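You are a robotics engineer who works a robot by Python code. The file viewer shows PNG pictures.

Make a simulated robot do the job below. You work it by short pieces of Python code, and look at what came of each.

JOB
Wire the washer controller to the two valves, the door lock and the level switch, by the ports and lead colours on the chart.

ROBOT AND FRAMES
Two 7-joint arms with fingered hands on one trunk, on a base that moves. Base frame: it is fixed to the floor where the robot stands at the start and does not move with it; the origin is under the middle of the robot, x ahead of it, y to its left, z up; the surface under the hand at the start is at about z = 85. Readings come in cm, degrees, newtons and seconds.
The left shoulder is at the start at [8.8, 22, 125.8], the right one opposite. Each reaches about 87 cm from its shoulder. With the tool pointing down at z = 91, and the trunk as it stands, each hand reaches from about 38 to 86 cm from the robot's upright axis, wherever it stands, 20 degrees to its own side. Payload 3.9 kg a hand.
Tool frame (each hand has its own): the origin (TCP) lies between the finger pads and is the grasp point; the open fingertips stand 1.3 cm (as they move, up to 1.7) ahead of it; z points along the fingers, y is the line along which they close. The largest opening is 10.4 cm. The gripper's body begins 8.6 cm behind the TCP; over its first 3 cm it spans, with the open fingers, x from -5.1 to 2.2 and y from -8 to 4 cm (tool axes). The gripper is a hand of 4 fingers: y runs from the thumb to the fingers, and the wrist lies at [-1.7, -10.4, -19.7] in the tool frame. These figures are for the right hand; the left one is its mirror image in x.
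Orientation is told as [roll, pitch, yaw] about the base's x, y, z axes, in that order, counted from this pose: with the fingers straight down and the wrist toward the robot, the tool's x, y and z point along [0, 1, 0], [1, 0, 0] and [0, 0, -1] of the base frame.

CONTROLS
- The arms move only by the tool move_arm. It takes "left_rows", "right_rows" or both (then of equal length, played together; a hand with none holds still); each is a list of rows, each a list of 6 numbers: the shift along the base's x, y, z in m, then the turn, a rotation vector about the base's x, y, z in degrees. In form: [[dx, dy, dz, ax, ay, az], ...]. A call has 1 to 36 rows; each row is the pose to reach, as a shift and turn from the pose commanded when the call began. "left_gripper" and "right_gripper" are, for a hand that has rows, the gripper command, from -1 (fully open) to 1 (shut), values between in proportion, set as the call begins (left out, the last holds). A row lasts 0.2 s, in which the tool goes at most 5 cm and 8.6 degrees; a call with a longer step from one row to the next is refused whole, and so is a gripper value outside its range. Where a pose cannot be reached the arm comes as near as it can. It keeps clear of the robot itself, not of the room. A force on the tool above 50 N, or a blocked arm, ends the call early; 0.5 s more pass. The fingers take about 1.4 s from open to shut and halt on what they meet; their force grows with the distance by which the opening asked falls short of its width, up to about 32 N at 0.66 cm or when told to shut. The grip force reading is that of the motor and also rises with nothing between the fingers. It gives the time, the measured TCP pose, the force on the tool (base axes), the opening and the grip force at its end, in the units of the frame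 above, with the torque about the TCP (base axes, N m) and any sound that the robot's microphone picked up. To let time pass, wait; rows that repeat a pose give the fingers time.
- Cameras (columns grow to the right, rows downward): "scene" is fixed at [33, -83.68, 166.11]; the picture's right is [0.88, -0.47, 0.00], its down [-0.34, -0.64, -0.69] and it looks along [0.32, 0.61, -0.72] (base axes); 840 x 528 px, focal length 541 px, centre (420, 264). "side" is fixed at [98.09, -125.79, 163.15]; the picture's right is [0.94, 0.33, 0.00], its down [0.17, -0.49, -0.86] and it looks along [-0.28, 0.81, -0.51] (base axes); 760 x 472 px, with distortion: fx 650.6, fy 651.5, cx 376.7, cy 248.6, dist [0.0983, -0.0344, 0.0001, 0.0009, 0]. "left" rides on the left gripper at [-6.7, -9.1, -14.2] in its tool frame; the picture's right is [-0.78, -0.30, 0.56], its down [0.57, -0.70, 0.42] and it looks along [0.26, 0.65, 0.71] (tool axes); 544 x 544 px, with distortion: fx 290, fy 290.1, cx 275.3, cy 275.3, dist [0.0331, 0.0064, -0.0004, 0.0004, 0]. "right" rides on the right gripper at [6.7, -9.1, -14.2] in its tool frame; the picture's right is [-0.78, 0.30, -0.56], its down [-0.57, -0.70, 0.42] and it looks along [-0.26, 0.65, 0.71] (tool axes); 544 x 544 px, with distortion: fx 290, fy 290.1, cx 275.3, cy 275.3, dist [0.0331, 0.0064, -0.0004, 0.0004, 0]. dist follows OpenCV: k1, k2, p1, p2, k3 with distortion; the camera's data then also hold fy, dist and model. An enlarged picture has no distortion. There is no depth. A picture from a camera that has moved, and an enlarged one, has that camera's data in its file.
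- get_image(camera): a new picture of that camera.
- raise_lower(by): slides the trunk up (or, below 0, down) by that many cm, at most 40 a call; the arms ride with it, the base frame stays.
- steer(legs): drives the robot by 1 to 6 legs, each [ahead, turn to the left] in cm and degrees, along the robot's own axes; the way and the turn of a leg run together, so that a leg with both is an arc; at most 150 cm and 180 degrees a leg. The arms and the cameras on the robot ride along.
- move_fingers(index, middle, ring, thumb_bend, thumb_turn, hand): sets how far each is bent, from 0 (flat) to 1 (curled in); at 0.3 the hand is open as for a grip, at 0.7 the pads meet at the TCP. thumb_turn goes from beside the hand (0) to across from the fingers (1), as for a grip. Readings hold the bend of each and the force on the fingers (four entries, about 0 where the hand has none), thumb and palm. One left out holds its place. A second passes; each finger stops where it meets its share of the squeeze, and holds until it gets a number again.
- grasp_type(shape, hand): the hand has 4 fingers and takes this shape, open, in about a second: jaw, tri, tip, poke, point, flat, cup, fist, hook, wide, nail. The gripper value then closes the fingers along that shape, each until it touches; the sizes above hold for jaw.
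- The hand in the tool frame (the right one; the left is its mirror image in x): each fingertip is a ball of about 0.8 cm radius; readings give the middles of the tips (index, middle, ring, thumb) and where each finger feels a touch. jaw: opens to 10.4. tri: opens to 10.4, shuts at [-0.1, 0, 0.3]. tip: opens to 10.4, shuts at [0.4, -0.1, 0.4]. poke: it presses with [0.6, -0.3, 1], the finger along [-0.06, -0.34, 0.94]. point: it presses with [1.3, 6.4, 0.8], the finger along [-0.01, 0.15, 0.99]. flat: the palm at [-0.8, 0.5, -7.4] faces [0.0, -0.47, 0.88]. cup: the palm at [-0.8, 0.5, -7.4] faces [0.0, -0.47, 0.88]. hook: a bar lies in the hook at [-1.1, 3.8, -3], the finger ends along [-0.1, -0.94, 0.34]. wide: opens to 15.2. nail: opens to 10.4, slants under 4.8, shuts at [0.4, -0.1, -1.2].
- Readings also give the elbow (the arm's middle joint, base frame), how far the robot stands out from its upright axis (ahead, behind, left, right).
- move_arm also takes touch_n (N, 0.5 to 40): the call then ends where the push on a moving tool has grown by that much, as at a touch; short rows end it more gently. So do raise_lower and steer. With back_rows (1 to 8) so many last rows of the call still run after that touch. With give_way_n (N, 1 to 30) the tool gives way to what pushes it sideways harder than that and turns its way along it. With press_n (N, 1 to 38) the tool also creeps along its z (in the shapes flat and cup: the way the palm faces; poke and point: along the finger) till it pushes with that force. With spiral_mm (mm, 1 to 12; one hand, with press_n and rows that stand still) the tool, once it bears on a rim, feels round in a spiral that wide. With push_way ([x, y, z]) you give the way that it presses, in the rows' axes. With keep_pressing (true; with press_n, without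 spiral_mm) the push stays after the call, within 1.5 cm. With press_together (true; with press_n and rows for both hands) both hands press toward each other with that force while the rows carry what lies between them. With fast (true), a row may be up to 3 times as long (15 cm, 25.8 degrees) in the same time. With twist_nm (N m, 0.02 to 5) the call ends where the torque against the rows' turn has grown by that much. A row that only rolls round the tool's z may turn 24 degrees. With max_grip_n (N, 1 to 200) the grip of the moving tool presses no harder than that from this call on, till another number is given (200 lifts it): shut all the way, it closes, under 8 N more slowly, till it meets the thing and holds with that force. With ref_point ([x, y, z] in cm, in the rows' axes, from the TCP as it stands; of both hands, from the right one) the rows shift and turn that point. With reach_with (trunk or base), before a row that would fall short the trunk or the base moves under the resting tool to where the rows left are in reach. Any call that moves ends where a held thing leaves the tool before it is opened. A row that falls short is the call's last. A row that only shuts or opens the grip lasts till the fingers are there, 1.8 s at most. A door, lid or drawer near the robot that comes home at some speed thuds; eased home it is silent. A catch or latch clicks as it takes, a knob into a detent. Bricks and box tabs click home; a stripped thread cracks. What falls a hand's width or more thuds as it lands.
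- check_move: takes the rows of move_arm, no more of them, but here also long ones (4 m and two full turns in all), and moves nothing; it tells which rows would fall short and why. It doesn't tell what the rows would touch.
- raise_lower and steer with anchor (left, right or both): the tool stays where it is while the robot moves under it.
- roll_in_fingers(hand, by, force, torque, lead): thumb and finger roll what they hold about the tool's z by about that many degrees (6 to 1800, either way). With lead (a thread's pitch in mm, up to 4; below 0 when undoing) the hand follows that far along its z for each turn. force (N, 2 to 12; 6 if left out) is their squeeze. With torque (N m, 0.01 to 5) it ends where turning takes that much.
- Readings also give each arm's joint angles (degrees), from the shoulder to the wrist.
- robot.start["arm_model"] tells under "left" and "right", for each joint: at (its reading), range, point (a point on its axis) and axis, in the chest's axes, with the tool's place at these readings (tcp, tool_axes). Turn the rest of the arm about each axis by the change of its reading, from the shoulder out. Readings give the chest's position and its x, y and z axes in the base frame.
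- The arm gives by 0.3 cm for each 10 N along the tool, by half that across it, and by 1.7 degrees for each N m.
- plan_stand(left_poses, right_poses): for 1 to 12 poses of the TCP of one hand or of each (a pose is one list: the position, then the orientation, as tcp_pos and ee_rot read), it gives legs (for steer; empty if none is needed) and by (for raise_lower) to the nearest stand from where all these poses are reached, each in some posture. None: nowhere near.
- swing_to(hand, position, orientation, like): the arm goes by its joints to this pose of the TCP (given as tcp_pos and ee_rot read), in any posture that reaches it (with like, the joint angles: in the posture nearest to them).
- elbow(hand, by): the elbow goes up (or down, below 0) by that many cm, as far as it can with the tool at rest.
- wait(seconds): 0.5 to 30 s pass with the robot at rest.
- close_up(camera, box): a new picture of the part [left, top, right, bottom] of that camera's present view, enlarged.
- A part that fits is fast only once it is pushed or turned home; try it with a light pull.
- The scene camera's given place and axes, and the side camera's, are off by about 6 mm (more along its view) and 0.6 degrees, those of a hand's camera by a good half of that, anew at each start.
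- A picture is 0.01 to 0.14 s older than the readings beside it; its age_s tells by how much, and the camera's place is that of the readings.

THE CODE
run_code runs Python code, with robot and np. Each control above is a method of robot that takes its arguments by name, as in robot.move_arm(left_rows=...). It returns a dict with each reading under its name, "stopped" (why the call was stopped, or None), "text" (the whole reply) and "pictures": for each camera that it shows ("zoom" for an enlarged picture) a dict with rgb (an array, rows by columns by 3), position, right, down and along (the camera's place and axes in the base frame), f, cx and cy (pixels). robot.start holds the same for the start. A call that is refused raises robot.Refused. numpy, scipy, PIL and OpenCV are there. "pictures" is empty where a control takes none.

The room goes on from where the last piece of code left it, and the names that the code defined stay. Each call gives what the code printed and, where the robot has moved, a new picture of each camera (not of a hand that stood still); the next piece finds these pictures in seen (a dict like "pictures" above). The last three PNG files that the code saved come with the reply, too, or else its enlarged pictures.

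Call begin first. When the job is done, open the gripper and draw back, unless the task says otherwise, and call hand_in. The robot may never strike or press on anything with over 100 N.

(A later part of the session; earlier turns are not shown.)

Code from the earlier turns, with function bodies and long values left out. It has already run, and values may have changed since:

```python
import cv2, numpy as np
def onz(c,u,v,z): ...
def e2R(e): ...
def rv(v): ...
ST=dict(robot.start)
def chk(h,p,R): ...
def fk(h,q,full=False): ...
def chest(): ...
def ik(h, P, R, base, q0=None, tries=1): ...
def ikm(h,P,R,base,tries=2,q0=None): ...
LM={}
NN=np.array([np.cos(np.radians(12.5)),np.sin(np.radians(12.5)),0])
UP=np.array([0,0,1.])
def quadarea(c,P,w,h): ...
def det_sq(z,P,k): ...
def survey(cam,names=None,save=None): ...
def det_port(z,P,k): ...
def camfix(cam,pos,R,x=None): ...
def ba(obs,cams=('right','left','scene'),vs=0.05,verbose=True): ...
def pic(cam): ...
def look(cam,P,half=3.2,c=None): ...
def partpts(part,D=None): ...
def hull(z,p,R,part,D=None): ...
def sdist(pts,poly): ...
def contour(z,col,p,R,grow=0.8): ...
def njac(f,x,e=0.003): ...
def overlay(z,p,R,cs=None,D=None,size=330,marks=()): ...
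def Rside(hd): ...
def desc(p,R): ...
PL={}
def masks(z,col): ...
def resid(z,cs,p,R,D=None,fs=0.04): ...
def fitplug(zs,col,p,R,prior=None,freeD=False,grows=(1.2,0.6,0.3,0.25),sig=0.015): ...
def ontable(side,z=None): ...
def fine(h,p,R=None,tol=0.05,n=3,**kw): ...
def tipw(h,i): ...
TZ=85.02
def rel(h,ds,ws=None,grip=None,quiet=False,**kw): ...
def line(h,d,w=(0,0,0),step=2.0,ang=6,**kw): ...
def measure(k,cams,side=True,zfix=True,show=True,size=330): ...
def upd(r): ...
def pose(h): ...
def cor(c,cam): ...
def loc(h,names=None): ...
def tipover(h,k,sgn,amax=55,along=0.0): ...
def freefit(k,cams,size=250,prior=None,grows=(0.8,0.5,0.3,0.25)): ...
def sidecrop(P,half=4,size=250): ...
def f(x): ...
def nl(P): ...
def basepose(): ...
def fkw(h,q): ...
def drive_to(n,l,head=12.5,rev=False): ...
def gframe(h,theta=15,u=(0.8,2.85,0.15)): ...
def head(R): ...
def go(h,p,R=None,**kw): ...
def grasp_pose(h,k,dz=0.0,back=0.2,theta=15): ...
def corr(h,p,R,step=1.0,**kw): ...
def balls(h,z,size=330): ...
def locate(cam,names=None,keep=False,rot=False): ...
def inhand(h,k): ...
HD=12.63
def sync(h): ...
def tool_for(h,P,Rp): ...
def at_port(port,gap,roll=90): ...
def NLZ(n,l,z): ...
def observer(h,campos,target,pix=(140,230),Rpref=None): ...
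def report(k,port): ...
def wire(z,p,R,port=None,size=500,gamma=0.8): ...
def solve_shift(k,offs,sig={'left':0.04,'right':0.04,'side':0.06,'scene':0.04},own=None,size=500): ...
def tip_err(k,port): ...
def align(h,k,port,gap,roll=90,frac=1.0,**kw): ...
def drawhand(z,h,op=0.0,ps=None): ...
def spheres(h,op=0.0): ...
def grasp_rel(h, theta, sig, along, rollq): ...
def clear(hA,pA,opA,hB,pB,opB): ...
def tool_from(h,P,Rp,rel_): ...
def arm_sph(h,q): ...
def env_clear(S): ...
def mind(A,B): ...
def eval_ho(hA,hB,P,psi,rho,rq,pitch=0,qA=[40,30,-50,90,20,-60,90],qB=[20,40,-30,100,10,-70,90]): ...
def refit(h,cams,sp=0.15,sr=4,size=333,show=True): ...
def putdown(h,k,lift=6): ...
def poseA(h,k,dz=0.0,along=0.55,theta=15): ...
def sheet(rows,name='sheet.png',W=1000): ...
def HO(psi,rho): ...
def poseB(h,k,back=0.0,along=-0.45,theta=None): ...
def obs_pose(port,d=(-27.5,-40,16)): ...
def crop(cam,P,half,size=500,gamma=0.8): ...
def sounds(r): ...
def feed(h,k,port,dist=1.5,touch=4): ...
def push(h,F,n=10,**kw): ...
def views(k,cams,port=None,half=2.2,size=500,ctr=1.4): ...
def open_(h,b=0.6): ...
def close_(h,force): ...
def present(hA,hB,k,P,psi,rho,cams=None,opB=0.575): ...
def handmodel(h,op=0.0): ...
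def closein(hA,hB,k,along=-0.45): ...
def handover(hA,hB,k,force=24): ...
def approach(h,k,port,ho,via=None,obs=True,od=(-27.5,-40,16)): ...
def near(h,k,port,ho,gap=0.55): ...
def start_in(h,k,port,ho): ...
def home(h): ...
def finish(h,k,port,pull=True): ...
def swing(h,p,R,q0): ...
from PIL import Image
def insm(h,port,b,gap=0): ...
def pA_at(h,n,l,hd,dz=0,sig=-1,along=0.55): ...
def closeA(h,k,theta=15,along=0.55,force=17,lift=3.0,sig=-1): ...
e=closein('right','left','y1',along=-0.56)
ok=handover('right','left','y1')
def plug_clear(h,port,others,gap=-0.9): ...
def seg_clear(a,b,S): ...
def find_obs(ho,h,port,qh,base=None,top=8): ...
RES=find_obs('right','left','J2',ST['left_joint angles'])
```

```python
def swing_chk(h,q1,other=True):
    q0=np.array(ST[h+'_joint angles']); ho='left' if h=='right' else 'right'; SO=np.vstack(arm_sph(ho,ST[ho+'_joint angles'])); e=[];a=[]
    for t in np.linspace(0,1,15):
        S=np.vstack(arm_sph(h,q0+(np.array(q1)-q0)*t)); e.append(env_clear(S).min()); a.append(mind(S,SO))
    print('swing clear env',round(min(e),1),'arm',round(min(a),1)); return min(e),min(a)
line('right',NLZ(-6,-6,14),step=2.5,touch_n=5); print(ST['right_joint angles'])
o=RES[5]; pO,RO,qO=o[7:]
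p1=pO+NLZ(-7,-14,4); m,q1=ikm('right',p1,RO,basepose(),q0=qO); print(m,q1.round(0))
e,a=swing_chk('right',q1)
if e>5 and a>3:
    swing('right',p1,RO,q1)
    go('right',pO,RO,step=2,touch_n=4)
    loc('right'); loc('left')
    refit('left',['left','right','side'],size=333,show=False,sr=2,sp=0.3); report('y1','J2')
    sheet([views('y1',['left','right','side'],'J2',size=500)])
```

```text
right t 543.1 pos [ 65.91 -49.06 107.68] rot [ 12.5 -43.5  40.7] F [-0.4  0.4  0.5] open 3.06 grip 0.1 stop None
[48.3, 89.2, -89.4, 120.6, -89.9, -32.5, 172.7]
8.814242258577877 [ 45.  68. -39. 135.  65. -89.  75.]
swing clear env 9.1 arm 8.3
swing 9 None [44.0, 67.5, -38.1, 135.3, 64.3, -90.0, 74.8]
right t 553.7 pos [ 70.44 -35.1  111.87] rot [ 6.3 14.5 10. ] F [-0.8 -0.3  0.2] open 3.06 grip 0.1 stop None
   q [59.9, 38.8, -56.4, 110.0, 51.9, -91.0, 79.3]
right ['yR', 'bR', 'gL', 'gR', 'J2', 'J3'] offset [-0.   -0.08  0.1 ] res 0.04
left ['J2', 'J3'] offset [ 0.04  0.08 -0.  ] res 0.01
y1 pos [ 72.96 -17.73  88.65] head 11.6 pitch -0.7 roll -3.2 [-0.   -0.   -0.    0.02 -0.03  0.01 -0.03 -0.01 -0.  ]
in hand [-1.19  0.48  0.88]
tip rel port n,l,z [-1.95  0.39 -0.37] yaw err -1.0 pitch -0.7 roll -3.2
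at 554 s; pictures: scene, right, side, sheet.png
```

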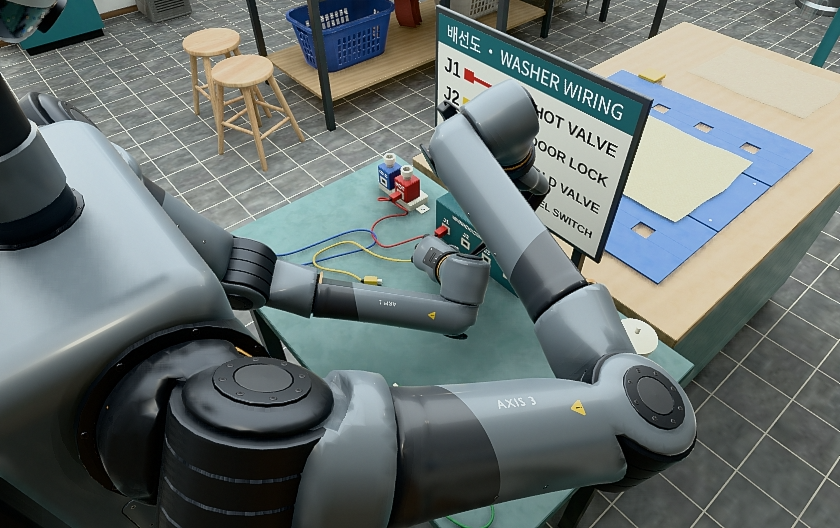

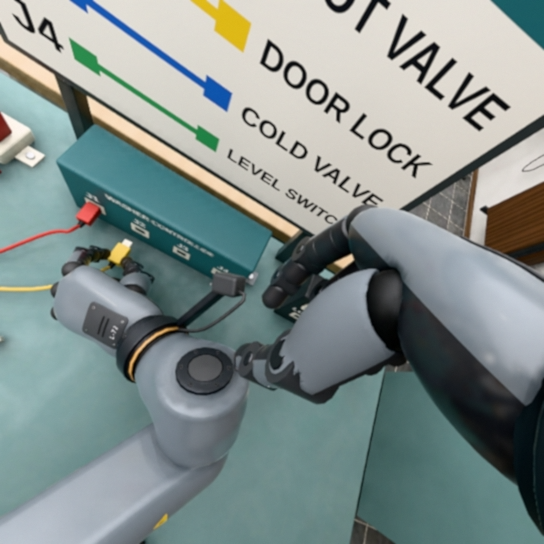

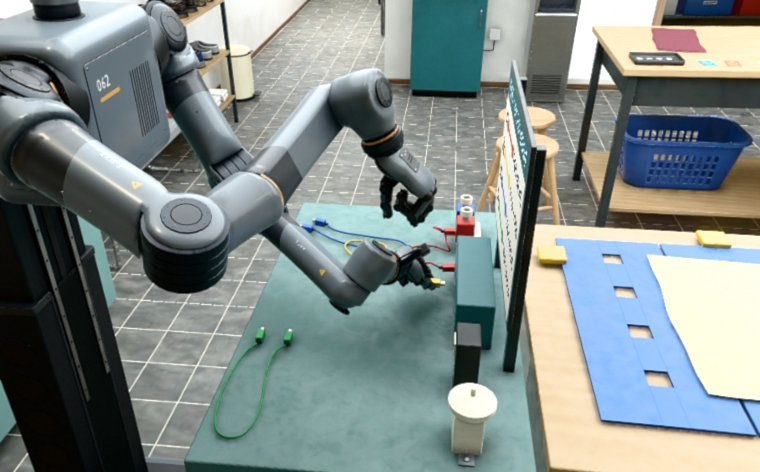

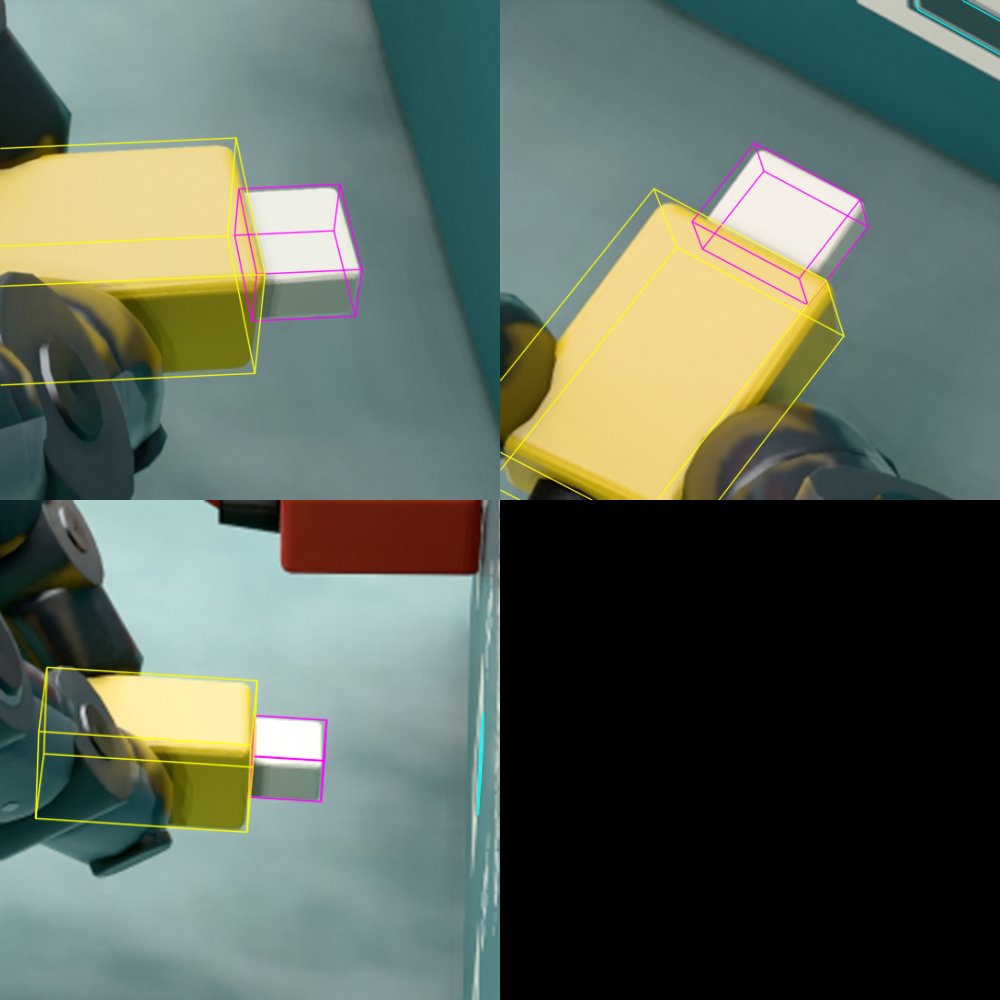

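```python
near('left','y1','J2','right')
```

```text
left t 554.8 pos [ 73.23 -19.23  89.18] rot [-37.1  -9.3 118. ] F [ 0.3  0.  -1.5] open 1.18 grip 14.0 stop None
left ['J3'] offset [0.14 0.02 0.03] res 0.0
right ['yR', 'bR', 'gL', 'gR', 'J2', 'J3', 'J4'] offset [ 0.04 -0.09  0.1 ] res 0.03
at 555 s; pictures: scene, left, side, sheet.png
```

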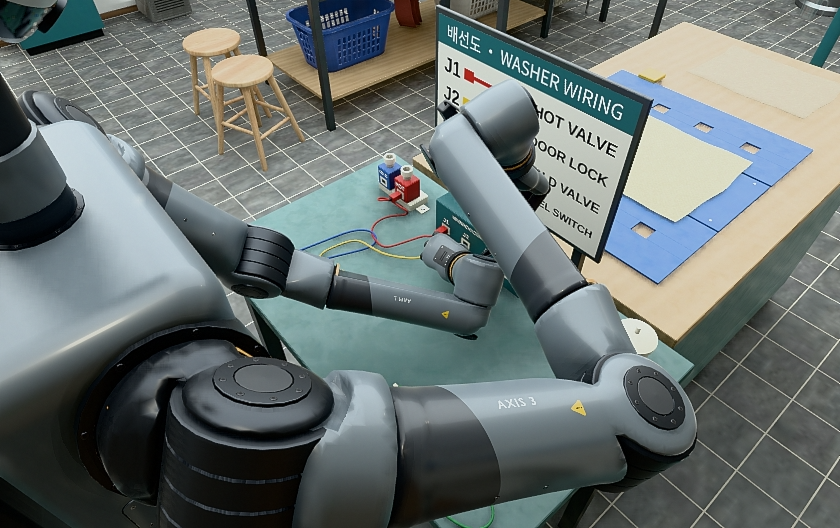

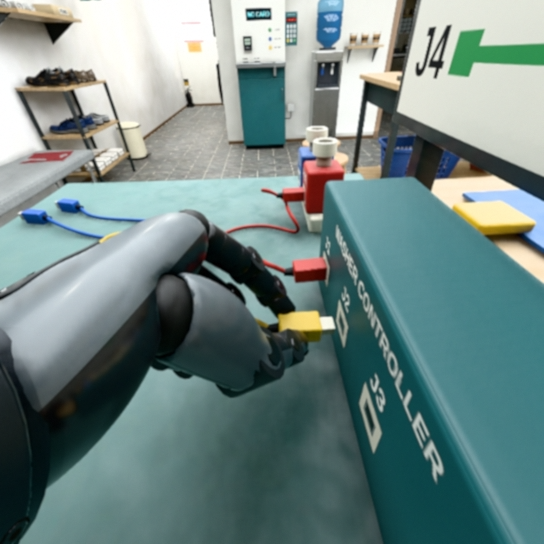

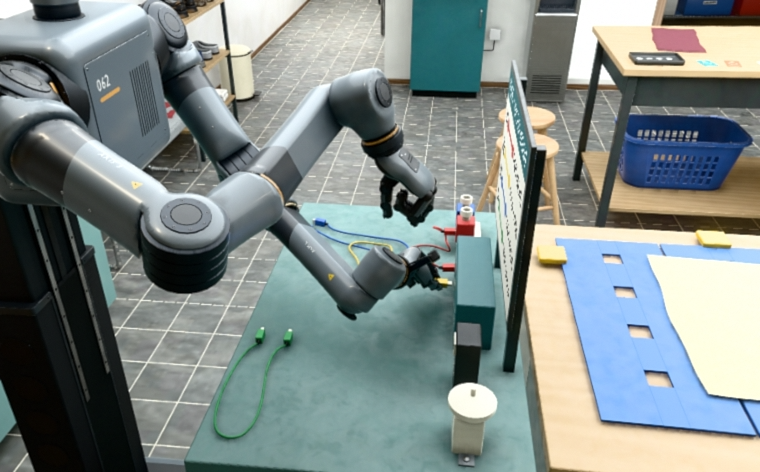

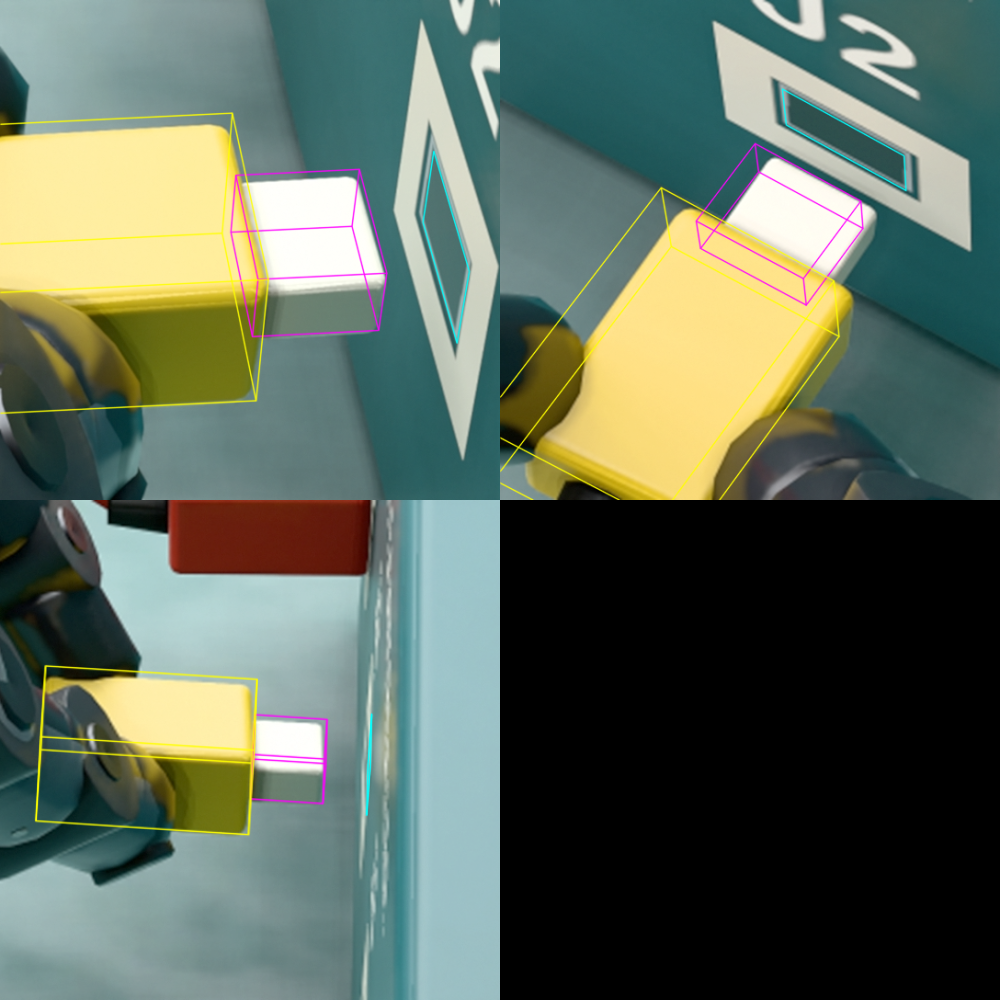

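```python
solve_shift('y1',{'left':(0,3),'right':(15,8),'side':(0,0)})
start_in('left','y1','J2','right')
```

```text
shift n,l,z [-0.04 -0.17  0.13] res [ 0.2   0.41 -0.1  -0.31 -0.53 -0.27]
left t 559.8 pos [ 74.1  -18.91  89.03] rot [-37.2  -9.3 118. ] F [-1.2  0.   0.1] open 1.18 grip 14.3 stop stopped in row 20 (left hand): the force on the tool changed by as much as was asked; the commanded pose now lies on the row's line, as far along as the tool got
moved [0.93 0.03 0.  ] gap was 0.59 [14.3, 0.0, 0.0, 0.1, 14.5, 0.0] []
push 8 moved [0.04 0.08 0.  ] F [-6.07 -0.62  0.79] [14.6, 0.0, 0.0, 0.1, 15.3, 0.0] None []
left no landmarks
right ['yR', 'bR', 'gL', 'gR', 'J3', 'J4'] offset [0.05 0.01 0.04] res 0.03
at 562 s; pictures: scene, left, side, sheet.png
```

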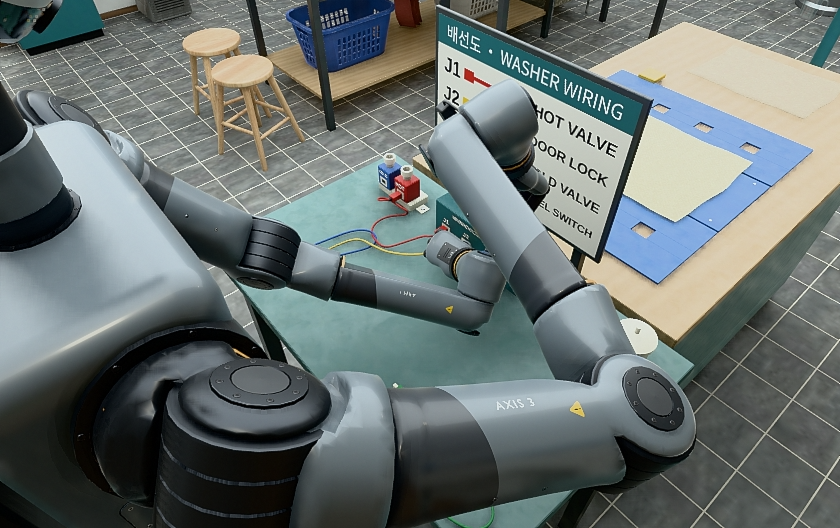

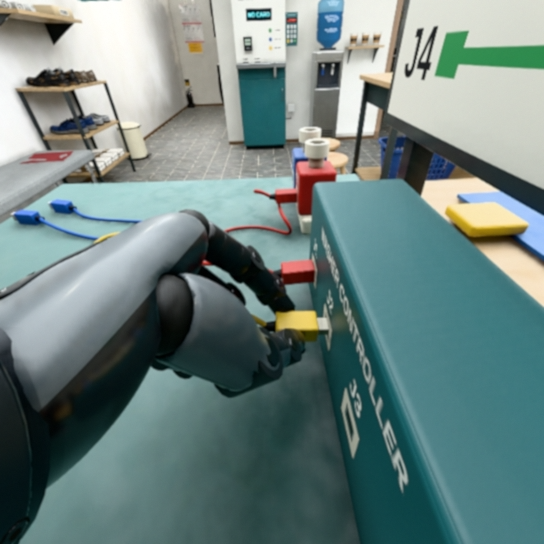

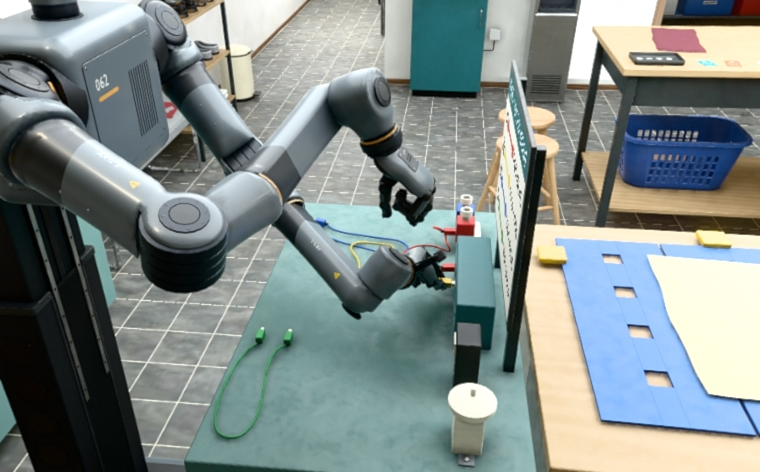

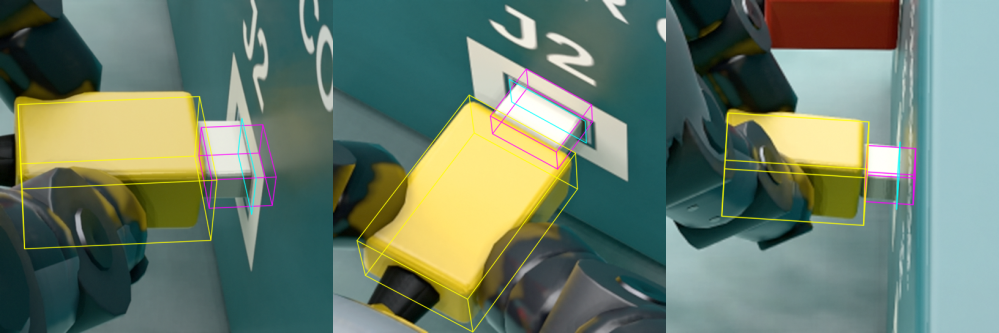

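```python
ok=home('left'); print(ok)
PL['y1']=at_port('J2',-0.9,0); loc('right')
sheet([views('y1',['left','right','side'],'J2',size=333,half=2.4,ctr=0.5)])
```

```text
push 12 moved [ 0.42 -0.02  0.14] F [-9.72 -0.64  1.11] [15.0, 0.0, 0.0, 0.1, 16.2, 0.0] None []
push 16 moved [ 0.29 -0.12 -0.24] F [-13.77  -0.96   1.23] [15.6, 0.1, 0.0, 0.0, 17.6, 0.0] None []
push 19 moved [ 0.53  0.06 -0.02] F [-16.23  -2.24   0.59] [14.8, 0.1, 0.0, 0.0, 19.0, 0.1] None ['heard: snap']
push 14 moved [-0.02 -0.01  0.  ] F [-15.74  -2.42   0.16] [14.7, 0.0, 0.1, 0.0, 18.6, 0.0] None []
True
right ['yR', 'bR', 'gL', 'gR', 'J3', 'J4'] offset [-0.08 -0.08 -0.07] res 0.03
at 571 s; pictures: scene, left, side, sheet.png
```

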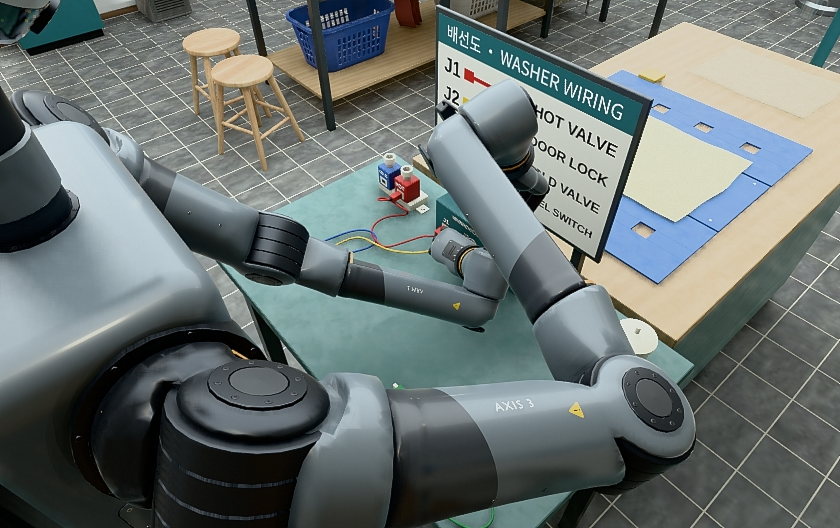

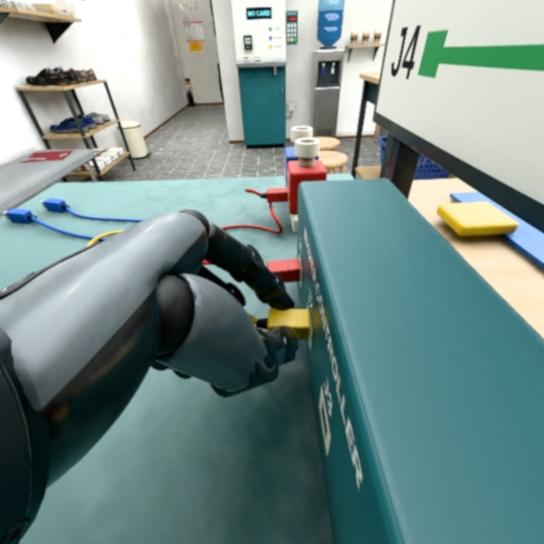

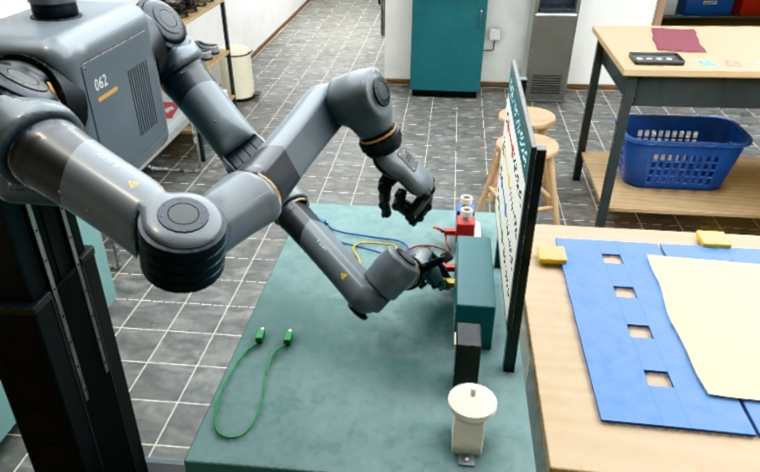

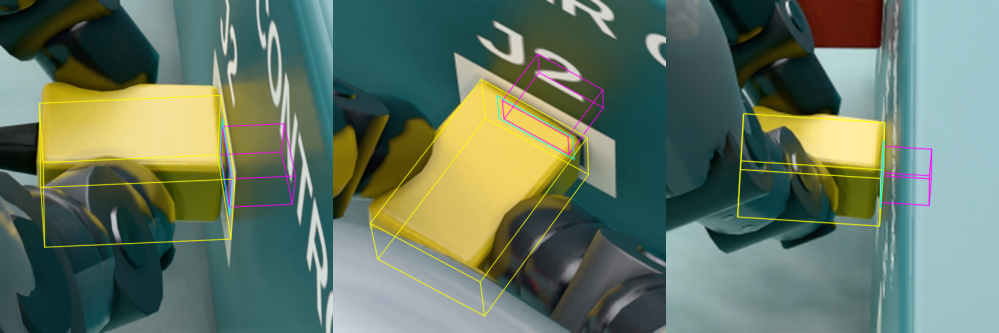

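```python
go('right',pO+NLZ(-5,-16,3),RO,step=2.5)
finish('left','y1','J2')
loc('left'); loc('right')
sheet([views('y1',['left','right','side'],'J2',size=333,half=2.6,ctr=0.5)])
```

```text
right t 573.2 pos [ 68.94 -51.85 115.2 ] rot [ 6.6 14.2 10. ] F [0.5 0.2 0.5] open 3.06 grip 0.0 stop None
   q [42.6, 67.3, -38.1, 130.8, 63.2, -87.4, 70.1]
pull moved [-0.25 -0.1  -0.05] F [ 2.45 -1.88 -1.  ] []
F [-3.24 -3.07  0.4 ] []
2.96 None []
left t 578.9 pos [ 74.12 -18.78  91.55] rot [-37.2  -9.3 117.9] F [-0.2 -1.3  0.6] open 4.91 grip 0.0 stop None
[]
left t 581.9 pos [ 70.25 -19.62  96.3 ] rot [-37.2  -9.3 117.9] F [ 0.1 -0.2 -0.6] open 4.91 grip 0.1 stop None
[]
left ['gL', 'J3'] offset [-0.01 -0.02  0.13] res 0.01
right ['gR', 'J3', 'J4', 'LOCK'] offset [-0.05 -0.01 -0.17] res 0.04
at 582 s; pictures: scene, right, left, side, sheet.png
```

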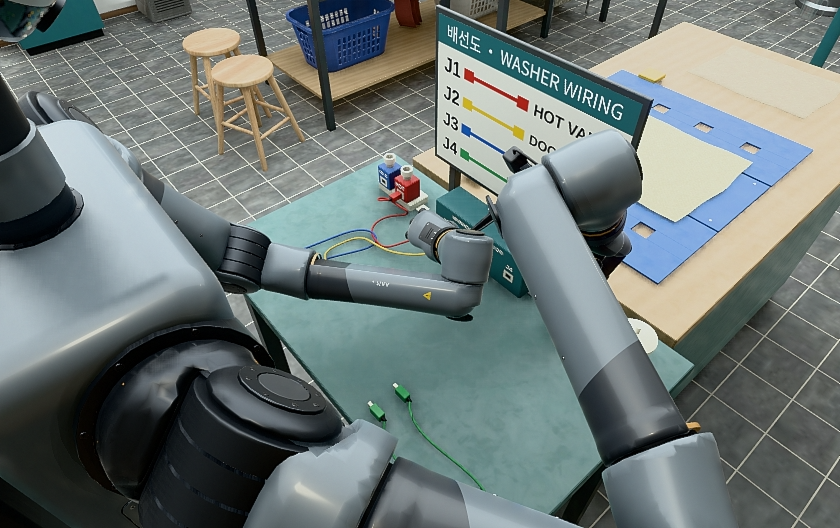

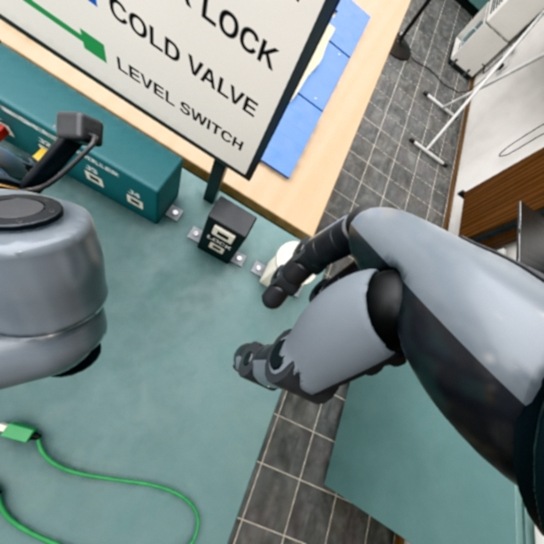

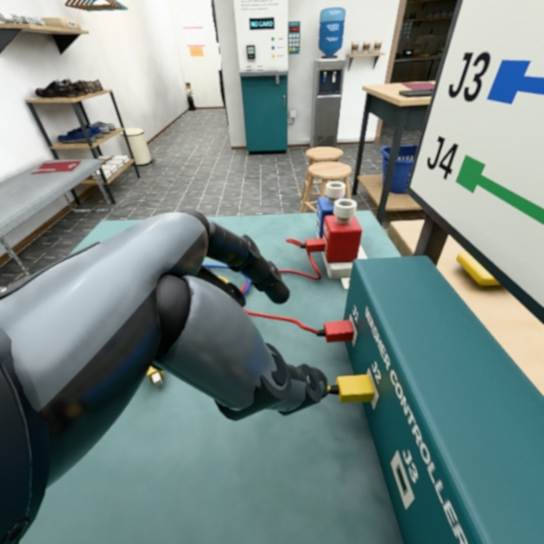

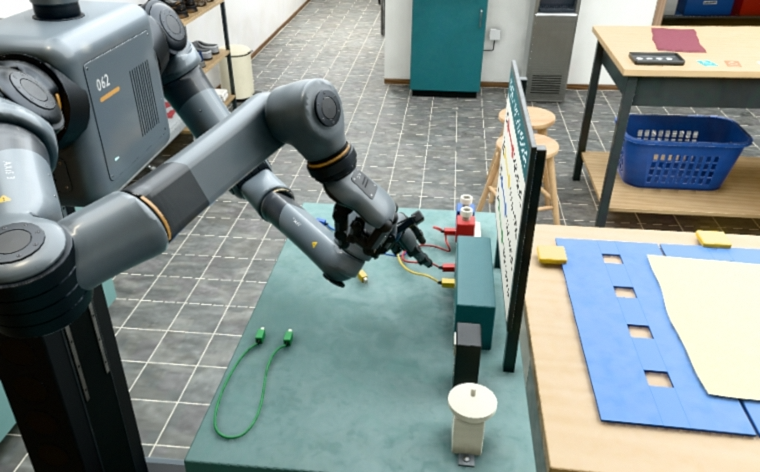

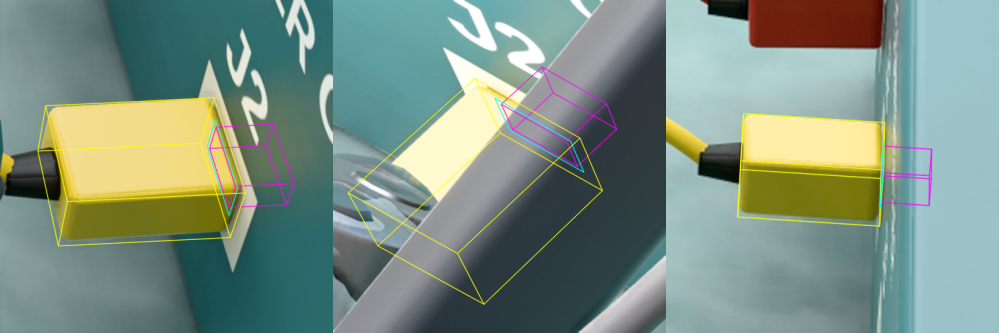

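```python
go('left',NLZ(54,-10,106),e2R([-15,10,75]),step=2.5,touch_n=5)
open_('left',0.61); loc('left')
for k in('y2','b1','b2'): measure(k,['scene'],show=False)
b=basepose()
for seed in([20,60,-30,80,110,-85,-100],[0,40,-10,120,10,-90,120]):
    m,q=ikm('left',*poseA('left','y2'),b,q0=seed); print(round(m),q.round(0),env_clear(np.vstack(arm_sph('left',q))).round(1))
for (n,l) in((56,-36),(54,-42),(56,-48),(56,-55),(56,-62)):
    for psi in(70,87,100):
        print(n,l,end=' '); eval_ho('left','right',NLZ(n,l,96),psi,45,90)
z=robot.close_up(camera='scene',box=[200,130,620,394]); Image.fromarray(z['pictures']['zoom']['rgb']).save('a.png')
```

```text
left t 593.6 pos [ 55.02   1.77 106.06] rot [-15.2   9.7  74.9] F [-0.3 -0.4  0.8] open 4.91 grip 0.2 stop None
   q [-5.2, 42.2, 1.0, 126.9, 19.8, -96.3, 85.6]
left ['COLD'] offset [-0.03  0.11  0.02] res 0.0
y2 ['scene'] pos [ 56.07 -16.34  85.82] head -111.1 pitch -0.0 roll 90.0 n,l 51.21 -28.09 [-0. -0. -0.]
b1 ['scene'] pos [38.85  2.9  85.82] head 175.2 pitch 0.0 roll 90.0 n,l 38.56 -5.58 [-0. -0. -0.]
b2 ['scene'] pos [37.02 -0.91 85.82] head 179.6 pitch 0.0 roll 90.0 n,l 35.94 -8.9 [-0. -0. -0.]
30 [  77.   32. -114.   88.   98.  -85. -139.] [ 0.1 10.9 18.2 17.5 25.6 16.1]
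0 [  16.  -21.    2.   66.  -49. -115.  159.] [ 0.1 10.9 18.2 17.5 25.6 16.1]
56 -36 psi 70 rho 45 rq 90 m -16 43 [  81.    3. -147.   38.  156. -115.   14.] [ 32.  20. -60. 101.  30. -70. 129.] env 4.8 8.4 arm -1.6
56 -36 psi 87 rho 45 rq 90 m -15 46 [  78.   14. -135.   38.  164. -115.   29.] [ 46.  28. -68.  98.  51. -59. 115.] env 4.3 8.4 arm 4.1
56 -36 psi 100 rho 45 rq 90 m -14 51 [  72.   23. -119.   38.  164. -115.   42.] [ 52.  28. -69.  92.  65. -58.  97.] env 3.6 8.4 arm 8.4
54 -42 psi 70 rho 45 rq 90 m -16 33 [  82.   -1. -147.   38.  164. -115.   20.] [ 22.  27. -53. 111.  29. -72. 123.] env 5.5 8.4 arm 0.9
54 -42 psi 87 rho 45 rq 90 m -14 37 [  77.   12. -126.   39.  164. -115.   38.] [ 32.  33. -57. 107.  47. -66. 107.] env 4.2 8.4 arm 6.9
54 -42 psi 100 rho 45 rq 90 m -12 42 [  70.   19. -112.   37.  164. -115.   49.] [ 36.  31. -55. 102.  58. -68.  90.] env 3.2 8.4 arm 9.8
56 -48 psi 70 rho 45 rq 90 m -18 31 [  83.   -2. -138.   35.  163. -115.   28.] [ 19.  33. -46. 113.  35. -71. 116.] env 6.8 8.4 arm 3.6
56 -48 psi 87 rho 45 rq 90 m -16 37 [  75.   10. -117.   35.  162. -115.   47.] [ 25.  35. -46. 107.  50. -70.  96.] env 4.8 8.4 arm 9.4
56 -48 psi 100 rho 45 rq 90 m -14 43 [  68.   14. -101.   32.  160. -115.   57.] [ 31.  34. -46. 101.  60. -72.  80.] env 3.3 8.2 arm 10.8
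56 -55 psi 70 rho 45 rq 90 m -20 28 [  82.   -3. -126.   33.  161. -115.   39.] [ 11.  36. -35. 116.  39. -72. 105.] env 6.8 8.4 arm 7.0
56 -55 psi 87 rho 45 rq 90 m -17 34 [  73.    6. -105.   31.  158. -115.   56.] [ 18.  39. -36. 110.  55. -72.  87.] env 5.4 8.4 arm 10.8
56 -55 psi 100 rho 45 rq 90 m -14 41 [  66.    8.  -88.   28.  152. -115.   65.] [ 25.  40. -38. 103.  64. -74.  72.] env 3.7 8.1 arm 12.1
56 -62 psi 70 rho 45 rq 90 m -22 27 [  80.   -5. -113.   30.  156. -115.   49.] [  5.  41. -26. 117.  47. -72.  96.] env 7.0 8.4 arm 9.1
56 -62 psi 87 rho 45 rq 90 m -18 34 [  70.    1.  -90.   27.  149. -115.   65.] [ 13.  44. -27. 110.  61. -74.  78.] env 5.9 8.4 arm 12.1
56 -62 psi 100 rho 45 rq 90 m -15 40 [  63.    1.  -70.   24.  137. -115.   72.] [ 21.  46. -32. 103.  71. -75.  64.] env 4.5 7.2 arm 13.7
at 595 s; pictures: scene, left, side, a.png
```

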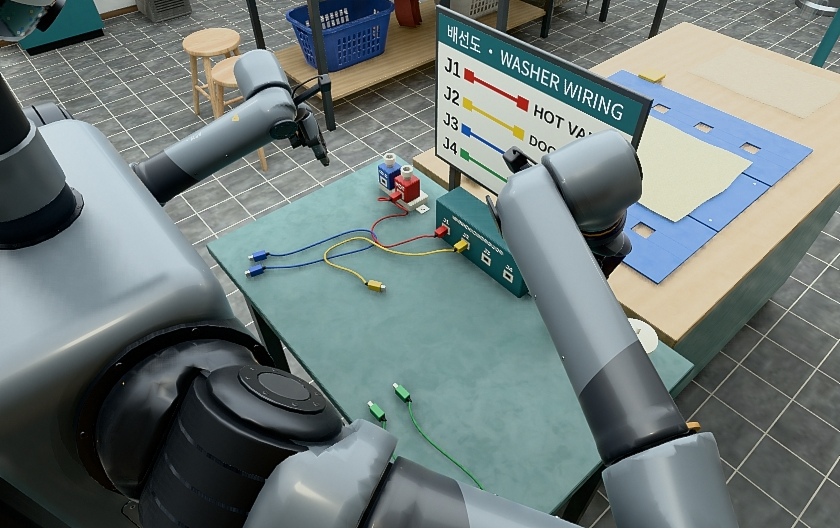

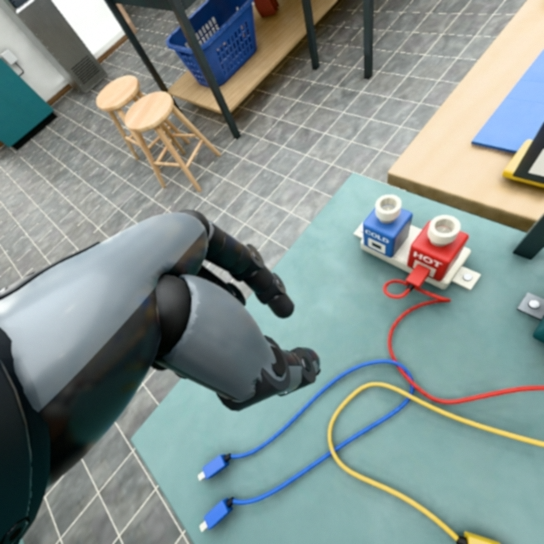

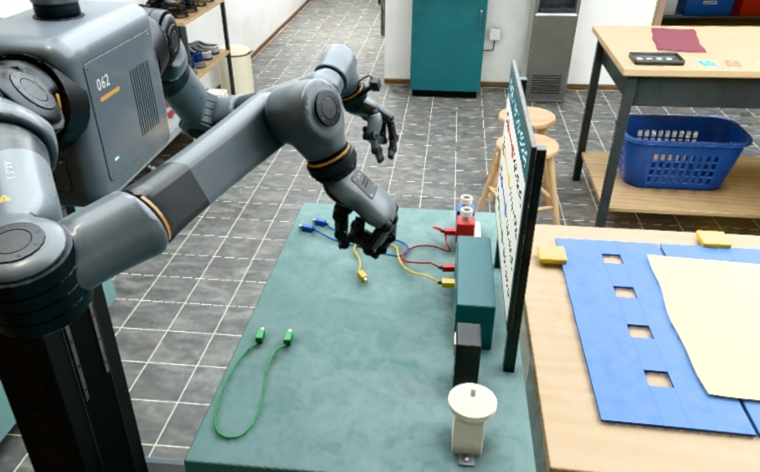

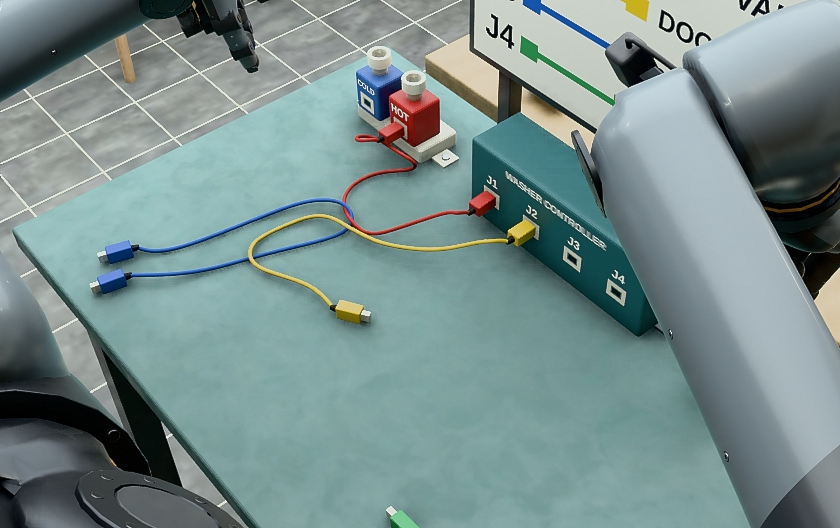

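```python
zc=cor(z['pictures']['zoom'],'scene'); P=onz(zc,350,312,TZ+0.8); Pn=onz(zc,372,317,TZ+0.8); print(nl(P),np.degrees(np.arctan2(*(Pn-P)[1::-1])))
PL['y2']=(P,Rside(np.degrees(np.arctan2(*(Pn-P)[1::-1])))); measure('y2',['scene','side'])
b=basepose()
m,q=ikm('left',*poseA('left','y2'),b,q0=[60,50,-80,80,110,-85,-120]); print(round(m),q.round(0),env_clear(np.vstack(arm_sph('left',q))).round(1))
for (n,l) in((56,-36),(54,-42),(56,-48),(56,-55),(56,-62)):
    for psi in(70,87,100):
        print(n,l,end=' '); eval_ho('left','right',NLZ(n,l,96),psi,45,-90,qA=[30,10,-60,70,-60,-60,130])
```

```text
[ 51.99 -28.31  85.82] -44.70588000356575
y2 ['scene', 'side'] pos [ 56.81 -16.28  85.82] head -47.1 pitch -0.1 roll 90.0 n,l 51.94 -28.19 [ 0.04 -0.01  0.   -0.04 -0.01  0.01]
29 [  66.   36.  -95.   62.  122.  -86. -115.] [ 0.1  6.4 11.6 22.9 33.1  8.8]
56 -36 psi 70 rho 45 rq -90 m -5 43 [  56.   69. -112.   99.  -90.  -52.  172.] [ 32.  20. -60. 101.  30. -70. 129.] env 9.3 8.4 arm 11.5
56 -36 psi 87 rho 45 rq -90 m 3 46 [ 33.  70. -87.  99. -90. -48. 169.] [ 46.  28. -68.  98.  51. -59. 115.] env 8.9 8.4 arm 14.5
56 -36 psi 100 rho 45 rq -90 m 24 51 [  0.  56. -51. 102. -90. -39. 148.] [ 52.  28. -69.  92.  65. -58.  97.] env 8.9 8.4 arm 14.5
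54 -42 psi 70 rho 45 rq -90 m -2 33 [  55.   64. -110.   99.  -90.  -52.  172.] [ 22.  27. -53. 111.  29. -72. 123.] env 9.1 8.4 arm 13.2
54 -42 psi 87 rho 45 rq -90 m 16 37 [ 20.  62. -72. 102. -90. -42. 156.] [ 32.  33. -57. 107.  47. -66. 107.] env 8.9 8.4 arm 14.5
54 -42 psi 100 rho 45 rq -90 m 36 42 [  0.  48. -55. 103. -86. -42. 136.] [ 36.  31. -55. 102.  58. -68.  90.] env 8.9 8.4 arm 14.5
56 -48 psi 70 rho 45 rq -90 m -1 31 [  52.   56. -102.   93.  -90.  -46.  172.] [ 19.  33. -46. 113.  35. -71. 116.] env 9.0 8.4 arm 14.1
56 -48 psi 87 rho 45 rq -90 m 27 37 [ 14.  48. -62.  97. -90. -34. 145.] [ 25.  35. -46. 107.  50. -70.  96.] env 8.9 8.4 arm 14.5
56 -48 psi 100 rho 45 rq -90 m 45 43 [  5.  38. -58.  98. -82. -43. 127.] [ 31.  34. -46. 101.  60. -72.  80.] env 8.9 8.2 arm 14.5
56 -55 psi 70 rho 45 rq -90 m 8 28 [ 44.  47. -90.  90. -90. -38. 164.] [ 11.  36. -35. 116.  39. -72. 105.] env 8.9 8.4 arm 14.5
56 -55 psi 87 rho 45 rq -90 m 39 34 [ 14.  35. -63.  93. -85. -35. 133.] [ 18.  39. -36. 110.  55. -72.  87.] env 8.9 8.4 arm 14.5
56 -55 psi 100 rho 45 rq -90 m 51 41 [ 12.  28. -66.  92. -77. -50. 121.] [ 25.  40. -38. 103.  64. -74.  72.] env 8.9 8.1 arm 14.5
56 -62 psi 70 rho 45 rq -90 m 18 27 [ 36.  35. -79.  84. -90. -31. 154.] [  5.  41. -26. 117.  47. -72.  96.] env 8.9 8.4 arm 14.5
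56 -62 psi 87 rho 45 rq -90 m 46 34 [ 19.  25. -68.  86. -79. -39. 126.] [ 13.  44. -27. 110.  61. -74.  78.] env 8.9 8.4 arm 14.5
56 -62 psi 100 rho 45 rq -90 m 41 40 [ 20.  18. -73.  84. -72. -57. 119.] [ 21.  46. -32. 103.  71. -75.  64.] env 8.9 7.2 arm 14.5
at 595 s; pictures: sheet.png
```

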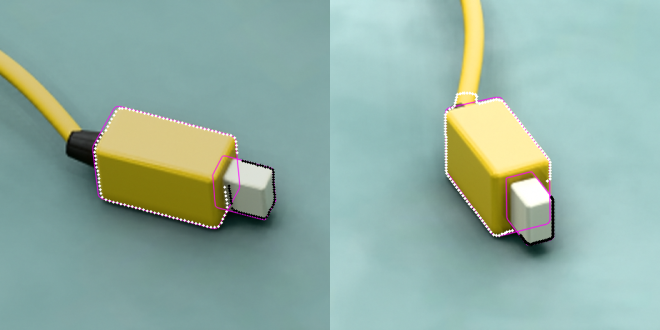

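```python
def clr(h):
    ho='left' if h=='right' else 'right'; S=np.vstack(arm_sph(h,ST[h+'_joint angles'])); print('   env',env_clear(S).round(1),'arm',round(mind(S,np.vstack(arm_sph(ho,ST[ho+'_joint angles']))),1))
for (n,l,hd) in((50,-12,100),(50,-18,30),(51,-25,-47)):
    p,R=pA_at('left',n,l,hd,16); t=chk('left',p,R); print(t[:t.find('\n')][:200])
    if not t.startswith('every'): break
    go('left',p,R,step=3); clr('left')
else:
    go('left',*poseA('left','y2',8),step=2,touch_n=5); clr('left')
    loc('left'); measure('y2',['left','side'])
```

```text
every row is in reach
left t 596.9 pos [ 51.31   0.43 102.12] rot [-15.1  -3.2  10.9] F [ 0.5 -0.3 -0.3] open 2.56 grip 0.0 stop None
   q [-27.0, 52.0, 14.7, 126.2, 60.7, -54.9, 14.3]
   env [16.1 23.4 18.8 47.6 57.6 25. ] arm 32.4
every row is in reach
left t 599.3 pos [ 53.99  -6.   102.07] rot [-14.9  -3.  -59.6] F [ 0.9 -0.9 -0.4] open 2.56 grip 0.0 stop None
   q [7.8, 59.3, -4.1, 102.1, 101.5, -87.3, -49.8]
   env [16.  18.  16.5 39.4 48.9 20.3] arm 32.5
every row is in reach
left t 602.0 pos [ 56.07 -14.76 102.2 ] rot [ -15.1   -3.2 -135.8] F [ 0.1  0.2 -0.6] open 2.56 grip 0.1 stop None
   q [52.2, 54.6, -55.4, 91.3, 110.2, -109.2, -95.0]
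   env [16.2 18.  19.  30.5 39.   9.7] arm 30.6
left t 605.8 pos [ 57.64 -17.34  93.88] rot [ -15.1   -3.2 -136.3] F [ 0.5 -0.3  0.6] open 2.56 grip 0.0 stop None
   q [53.3, 44.3, -64.2, 79.0, 104.9, -102.3, -100.8]
   env [ 7.8 11.7 16.3 24.4 34.1  8.7] arm 30.1
left no landmarks
y2 ['left', 'side'] pos [ 56.83 -16.47  85.83] head -46.9 pitch -0.1 roll 90.1 n,l 51.92 -28.38 [ 0.02 -0.05  0.03 -0.01  0.05  0.09]
at 606 s; pictures: scene, left, side, sheet.png
```

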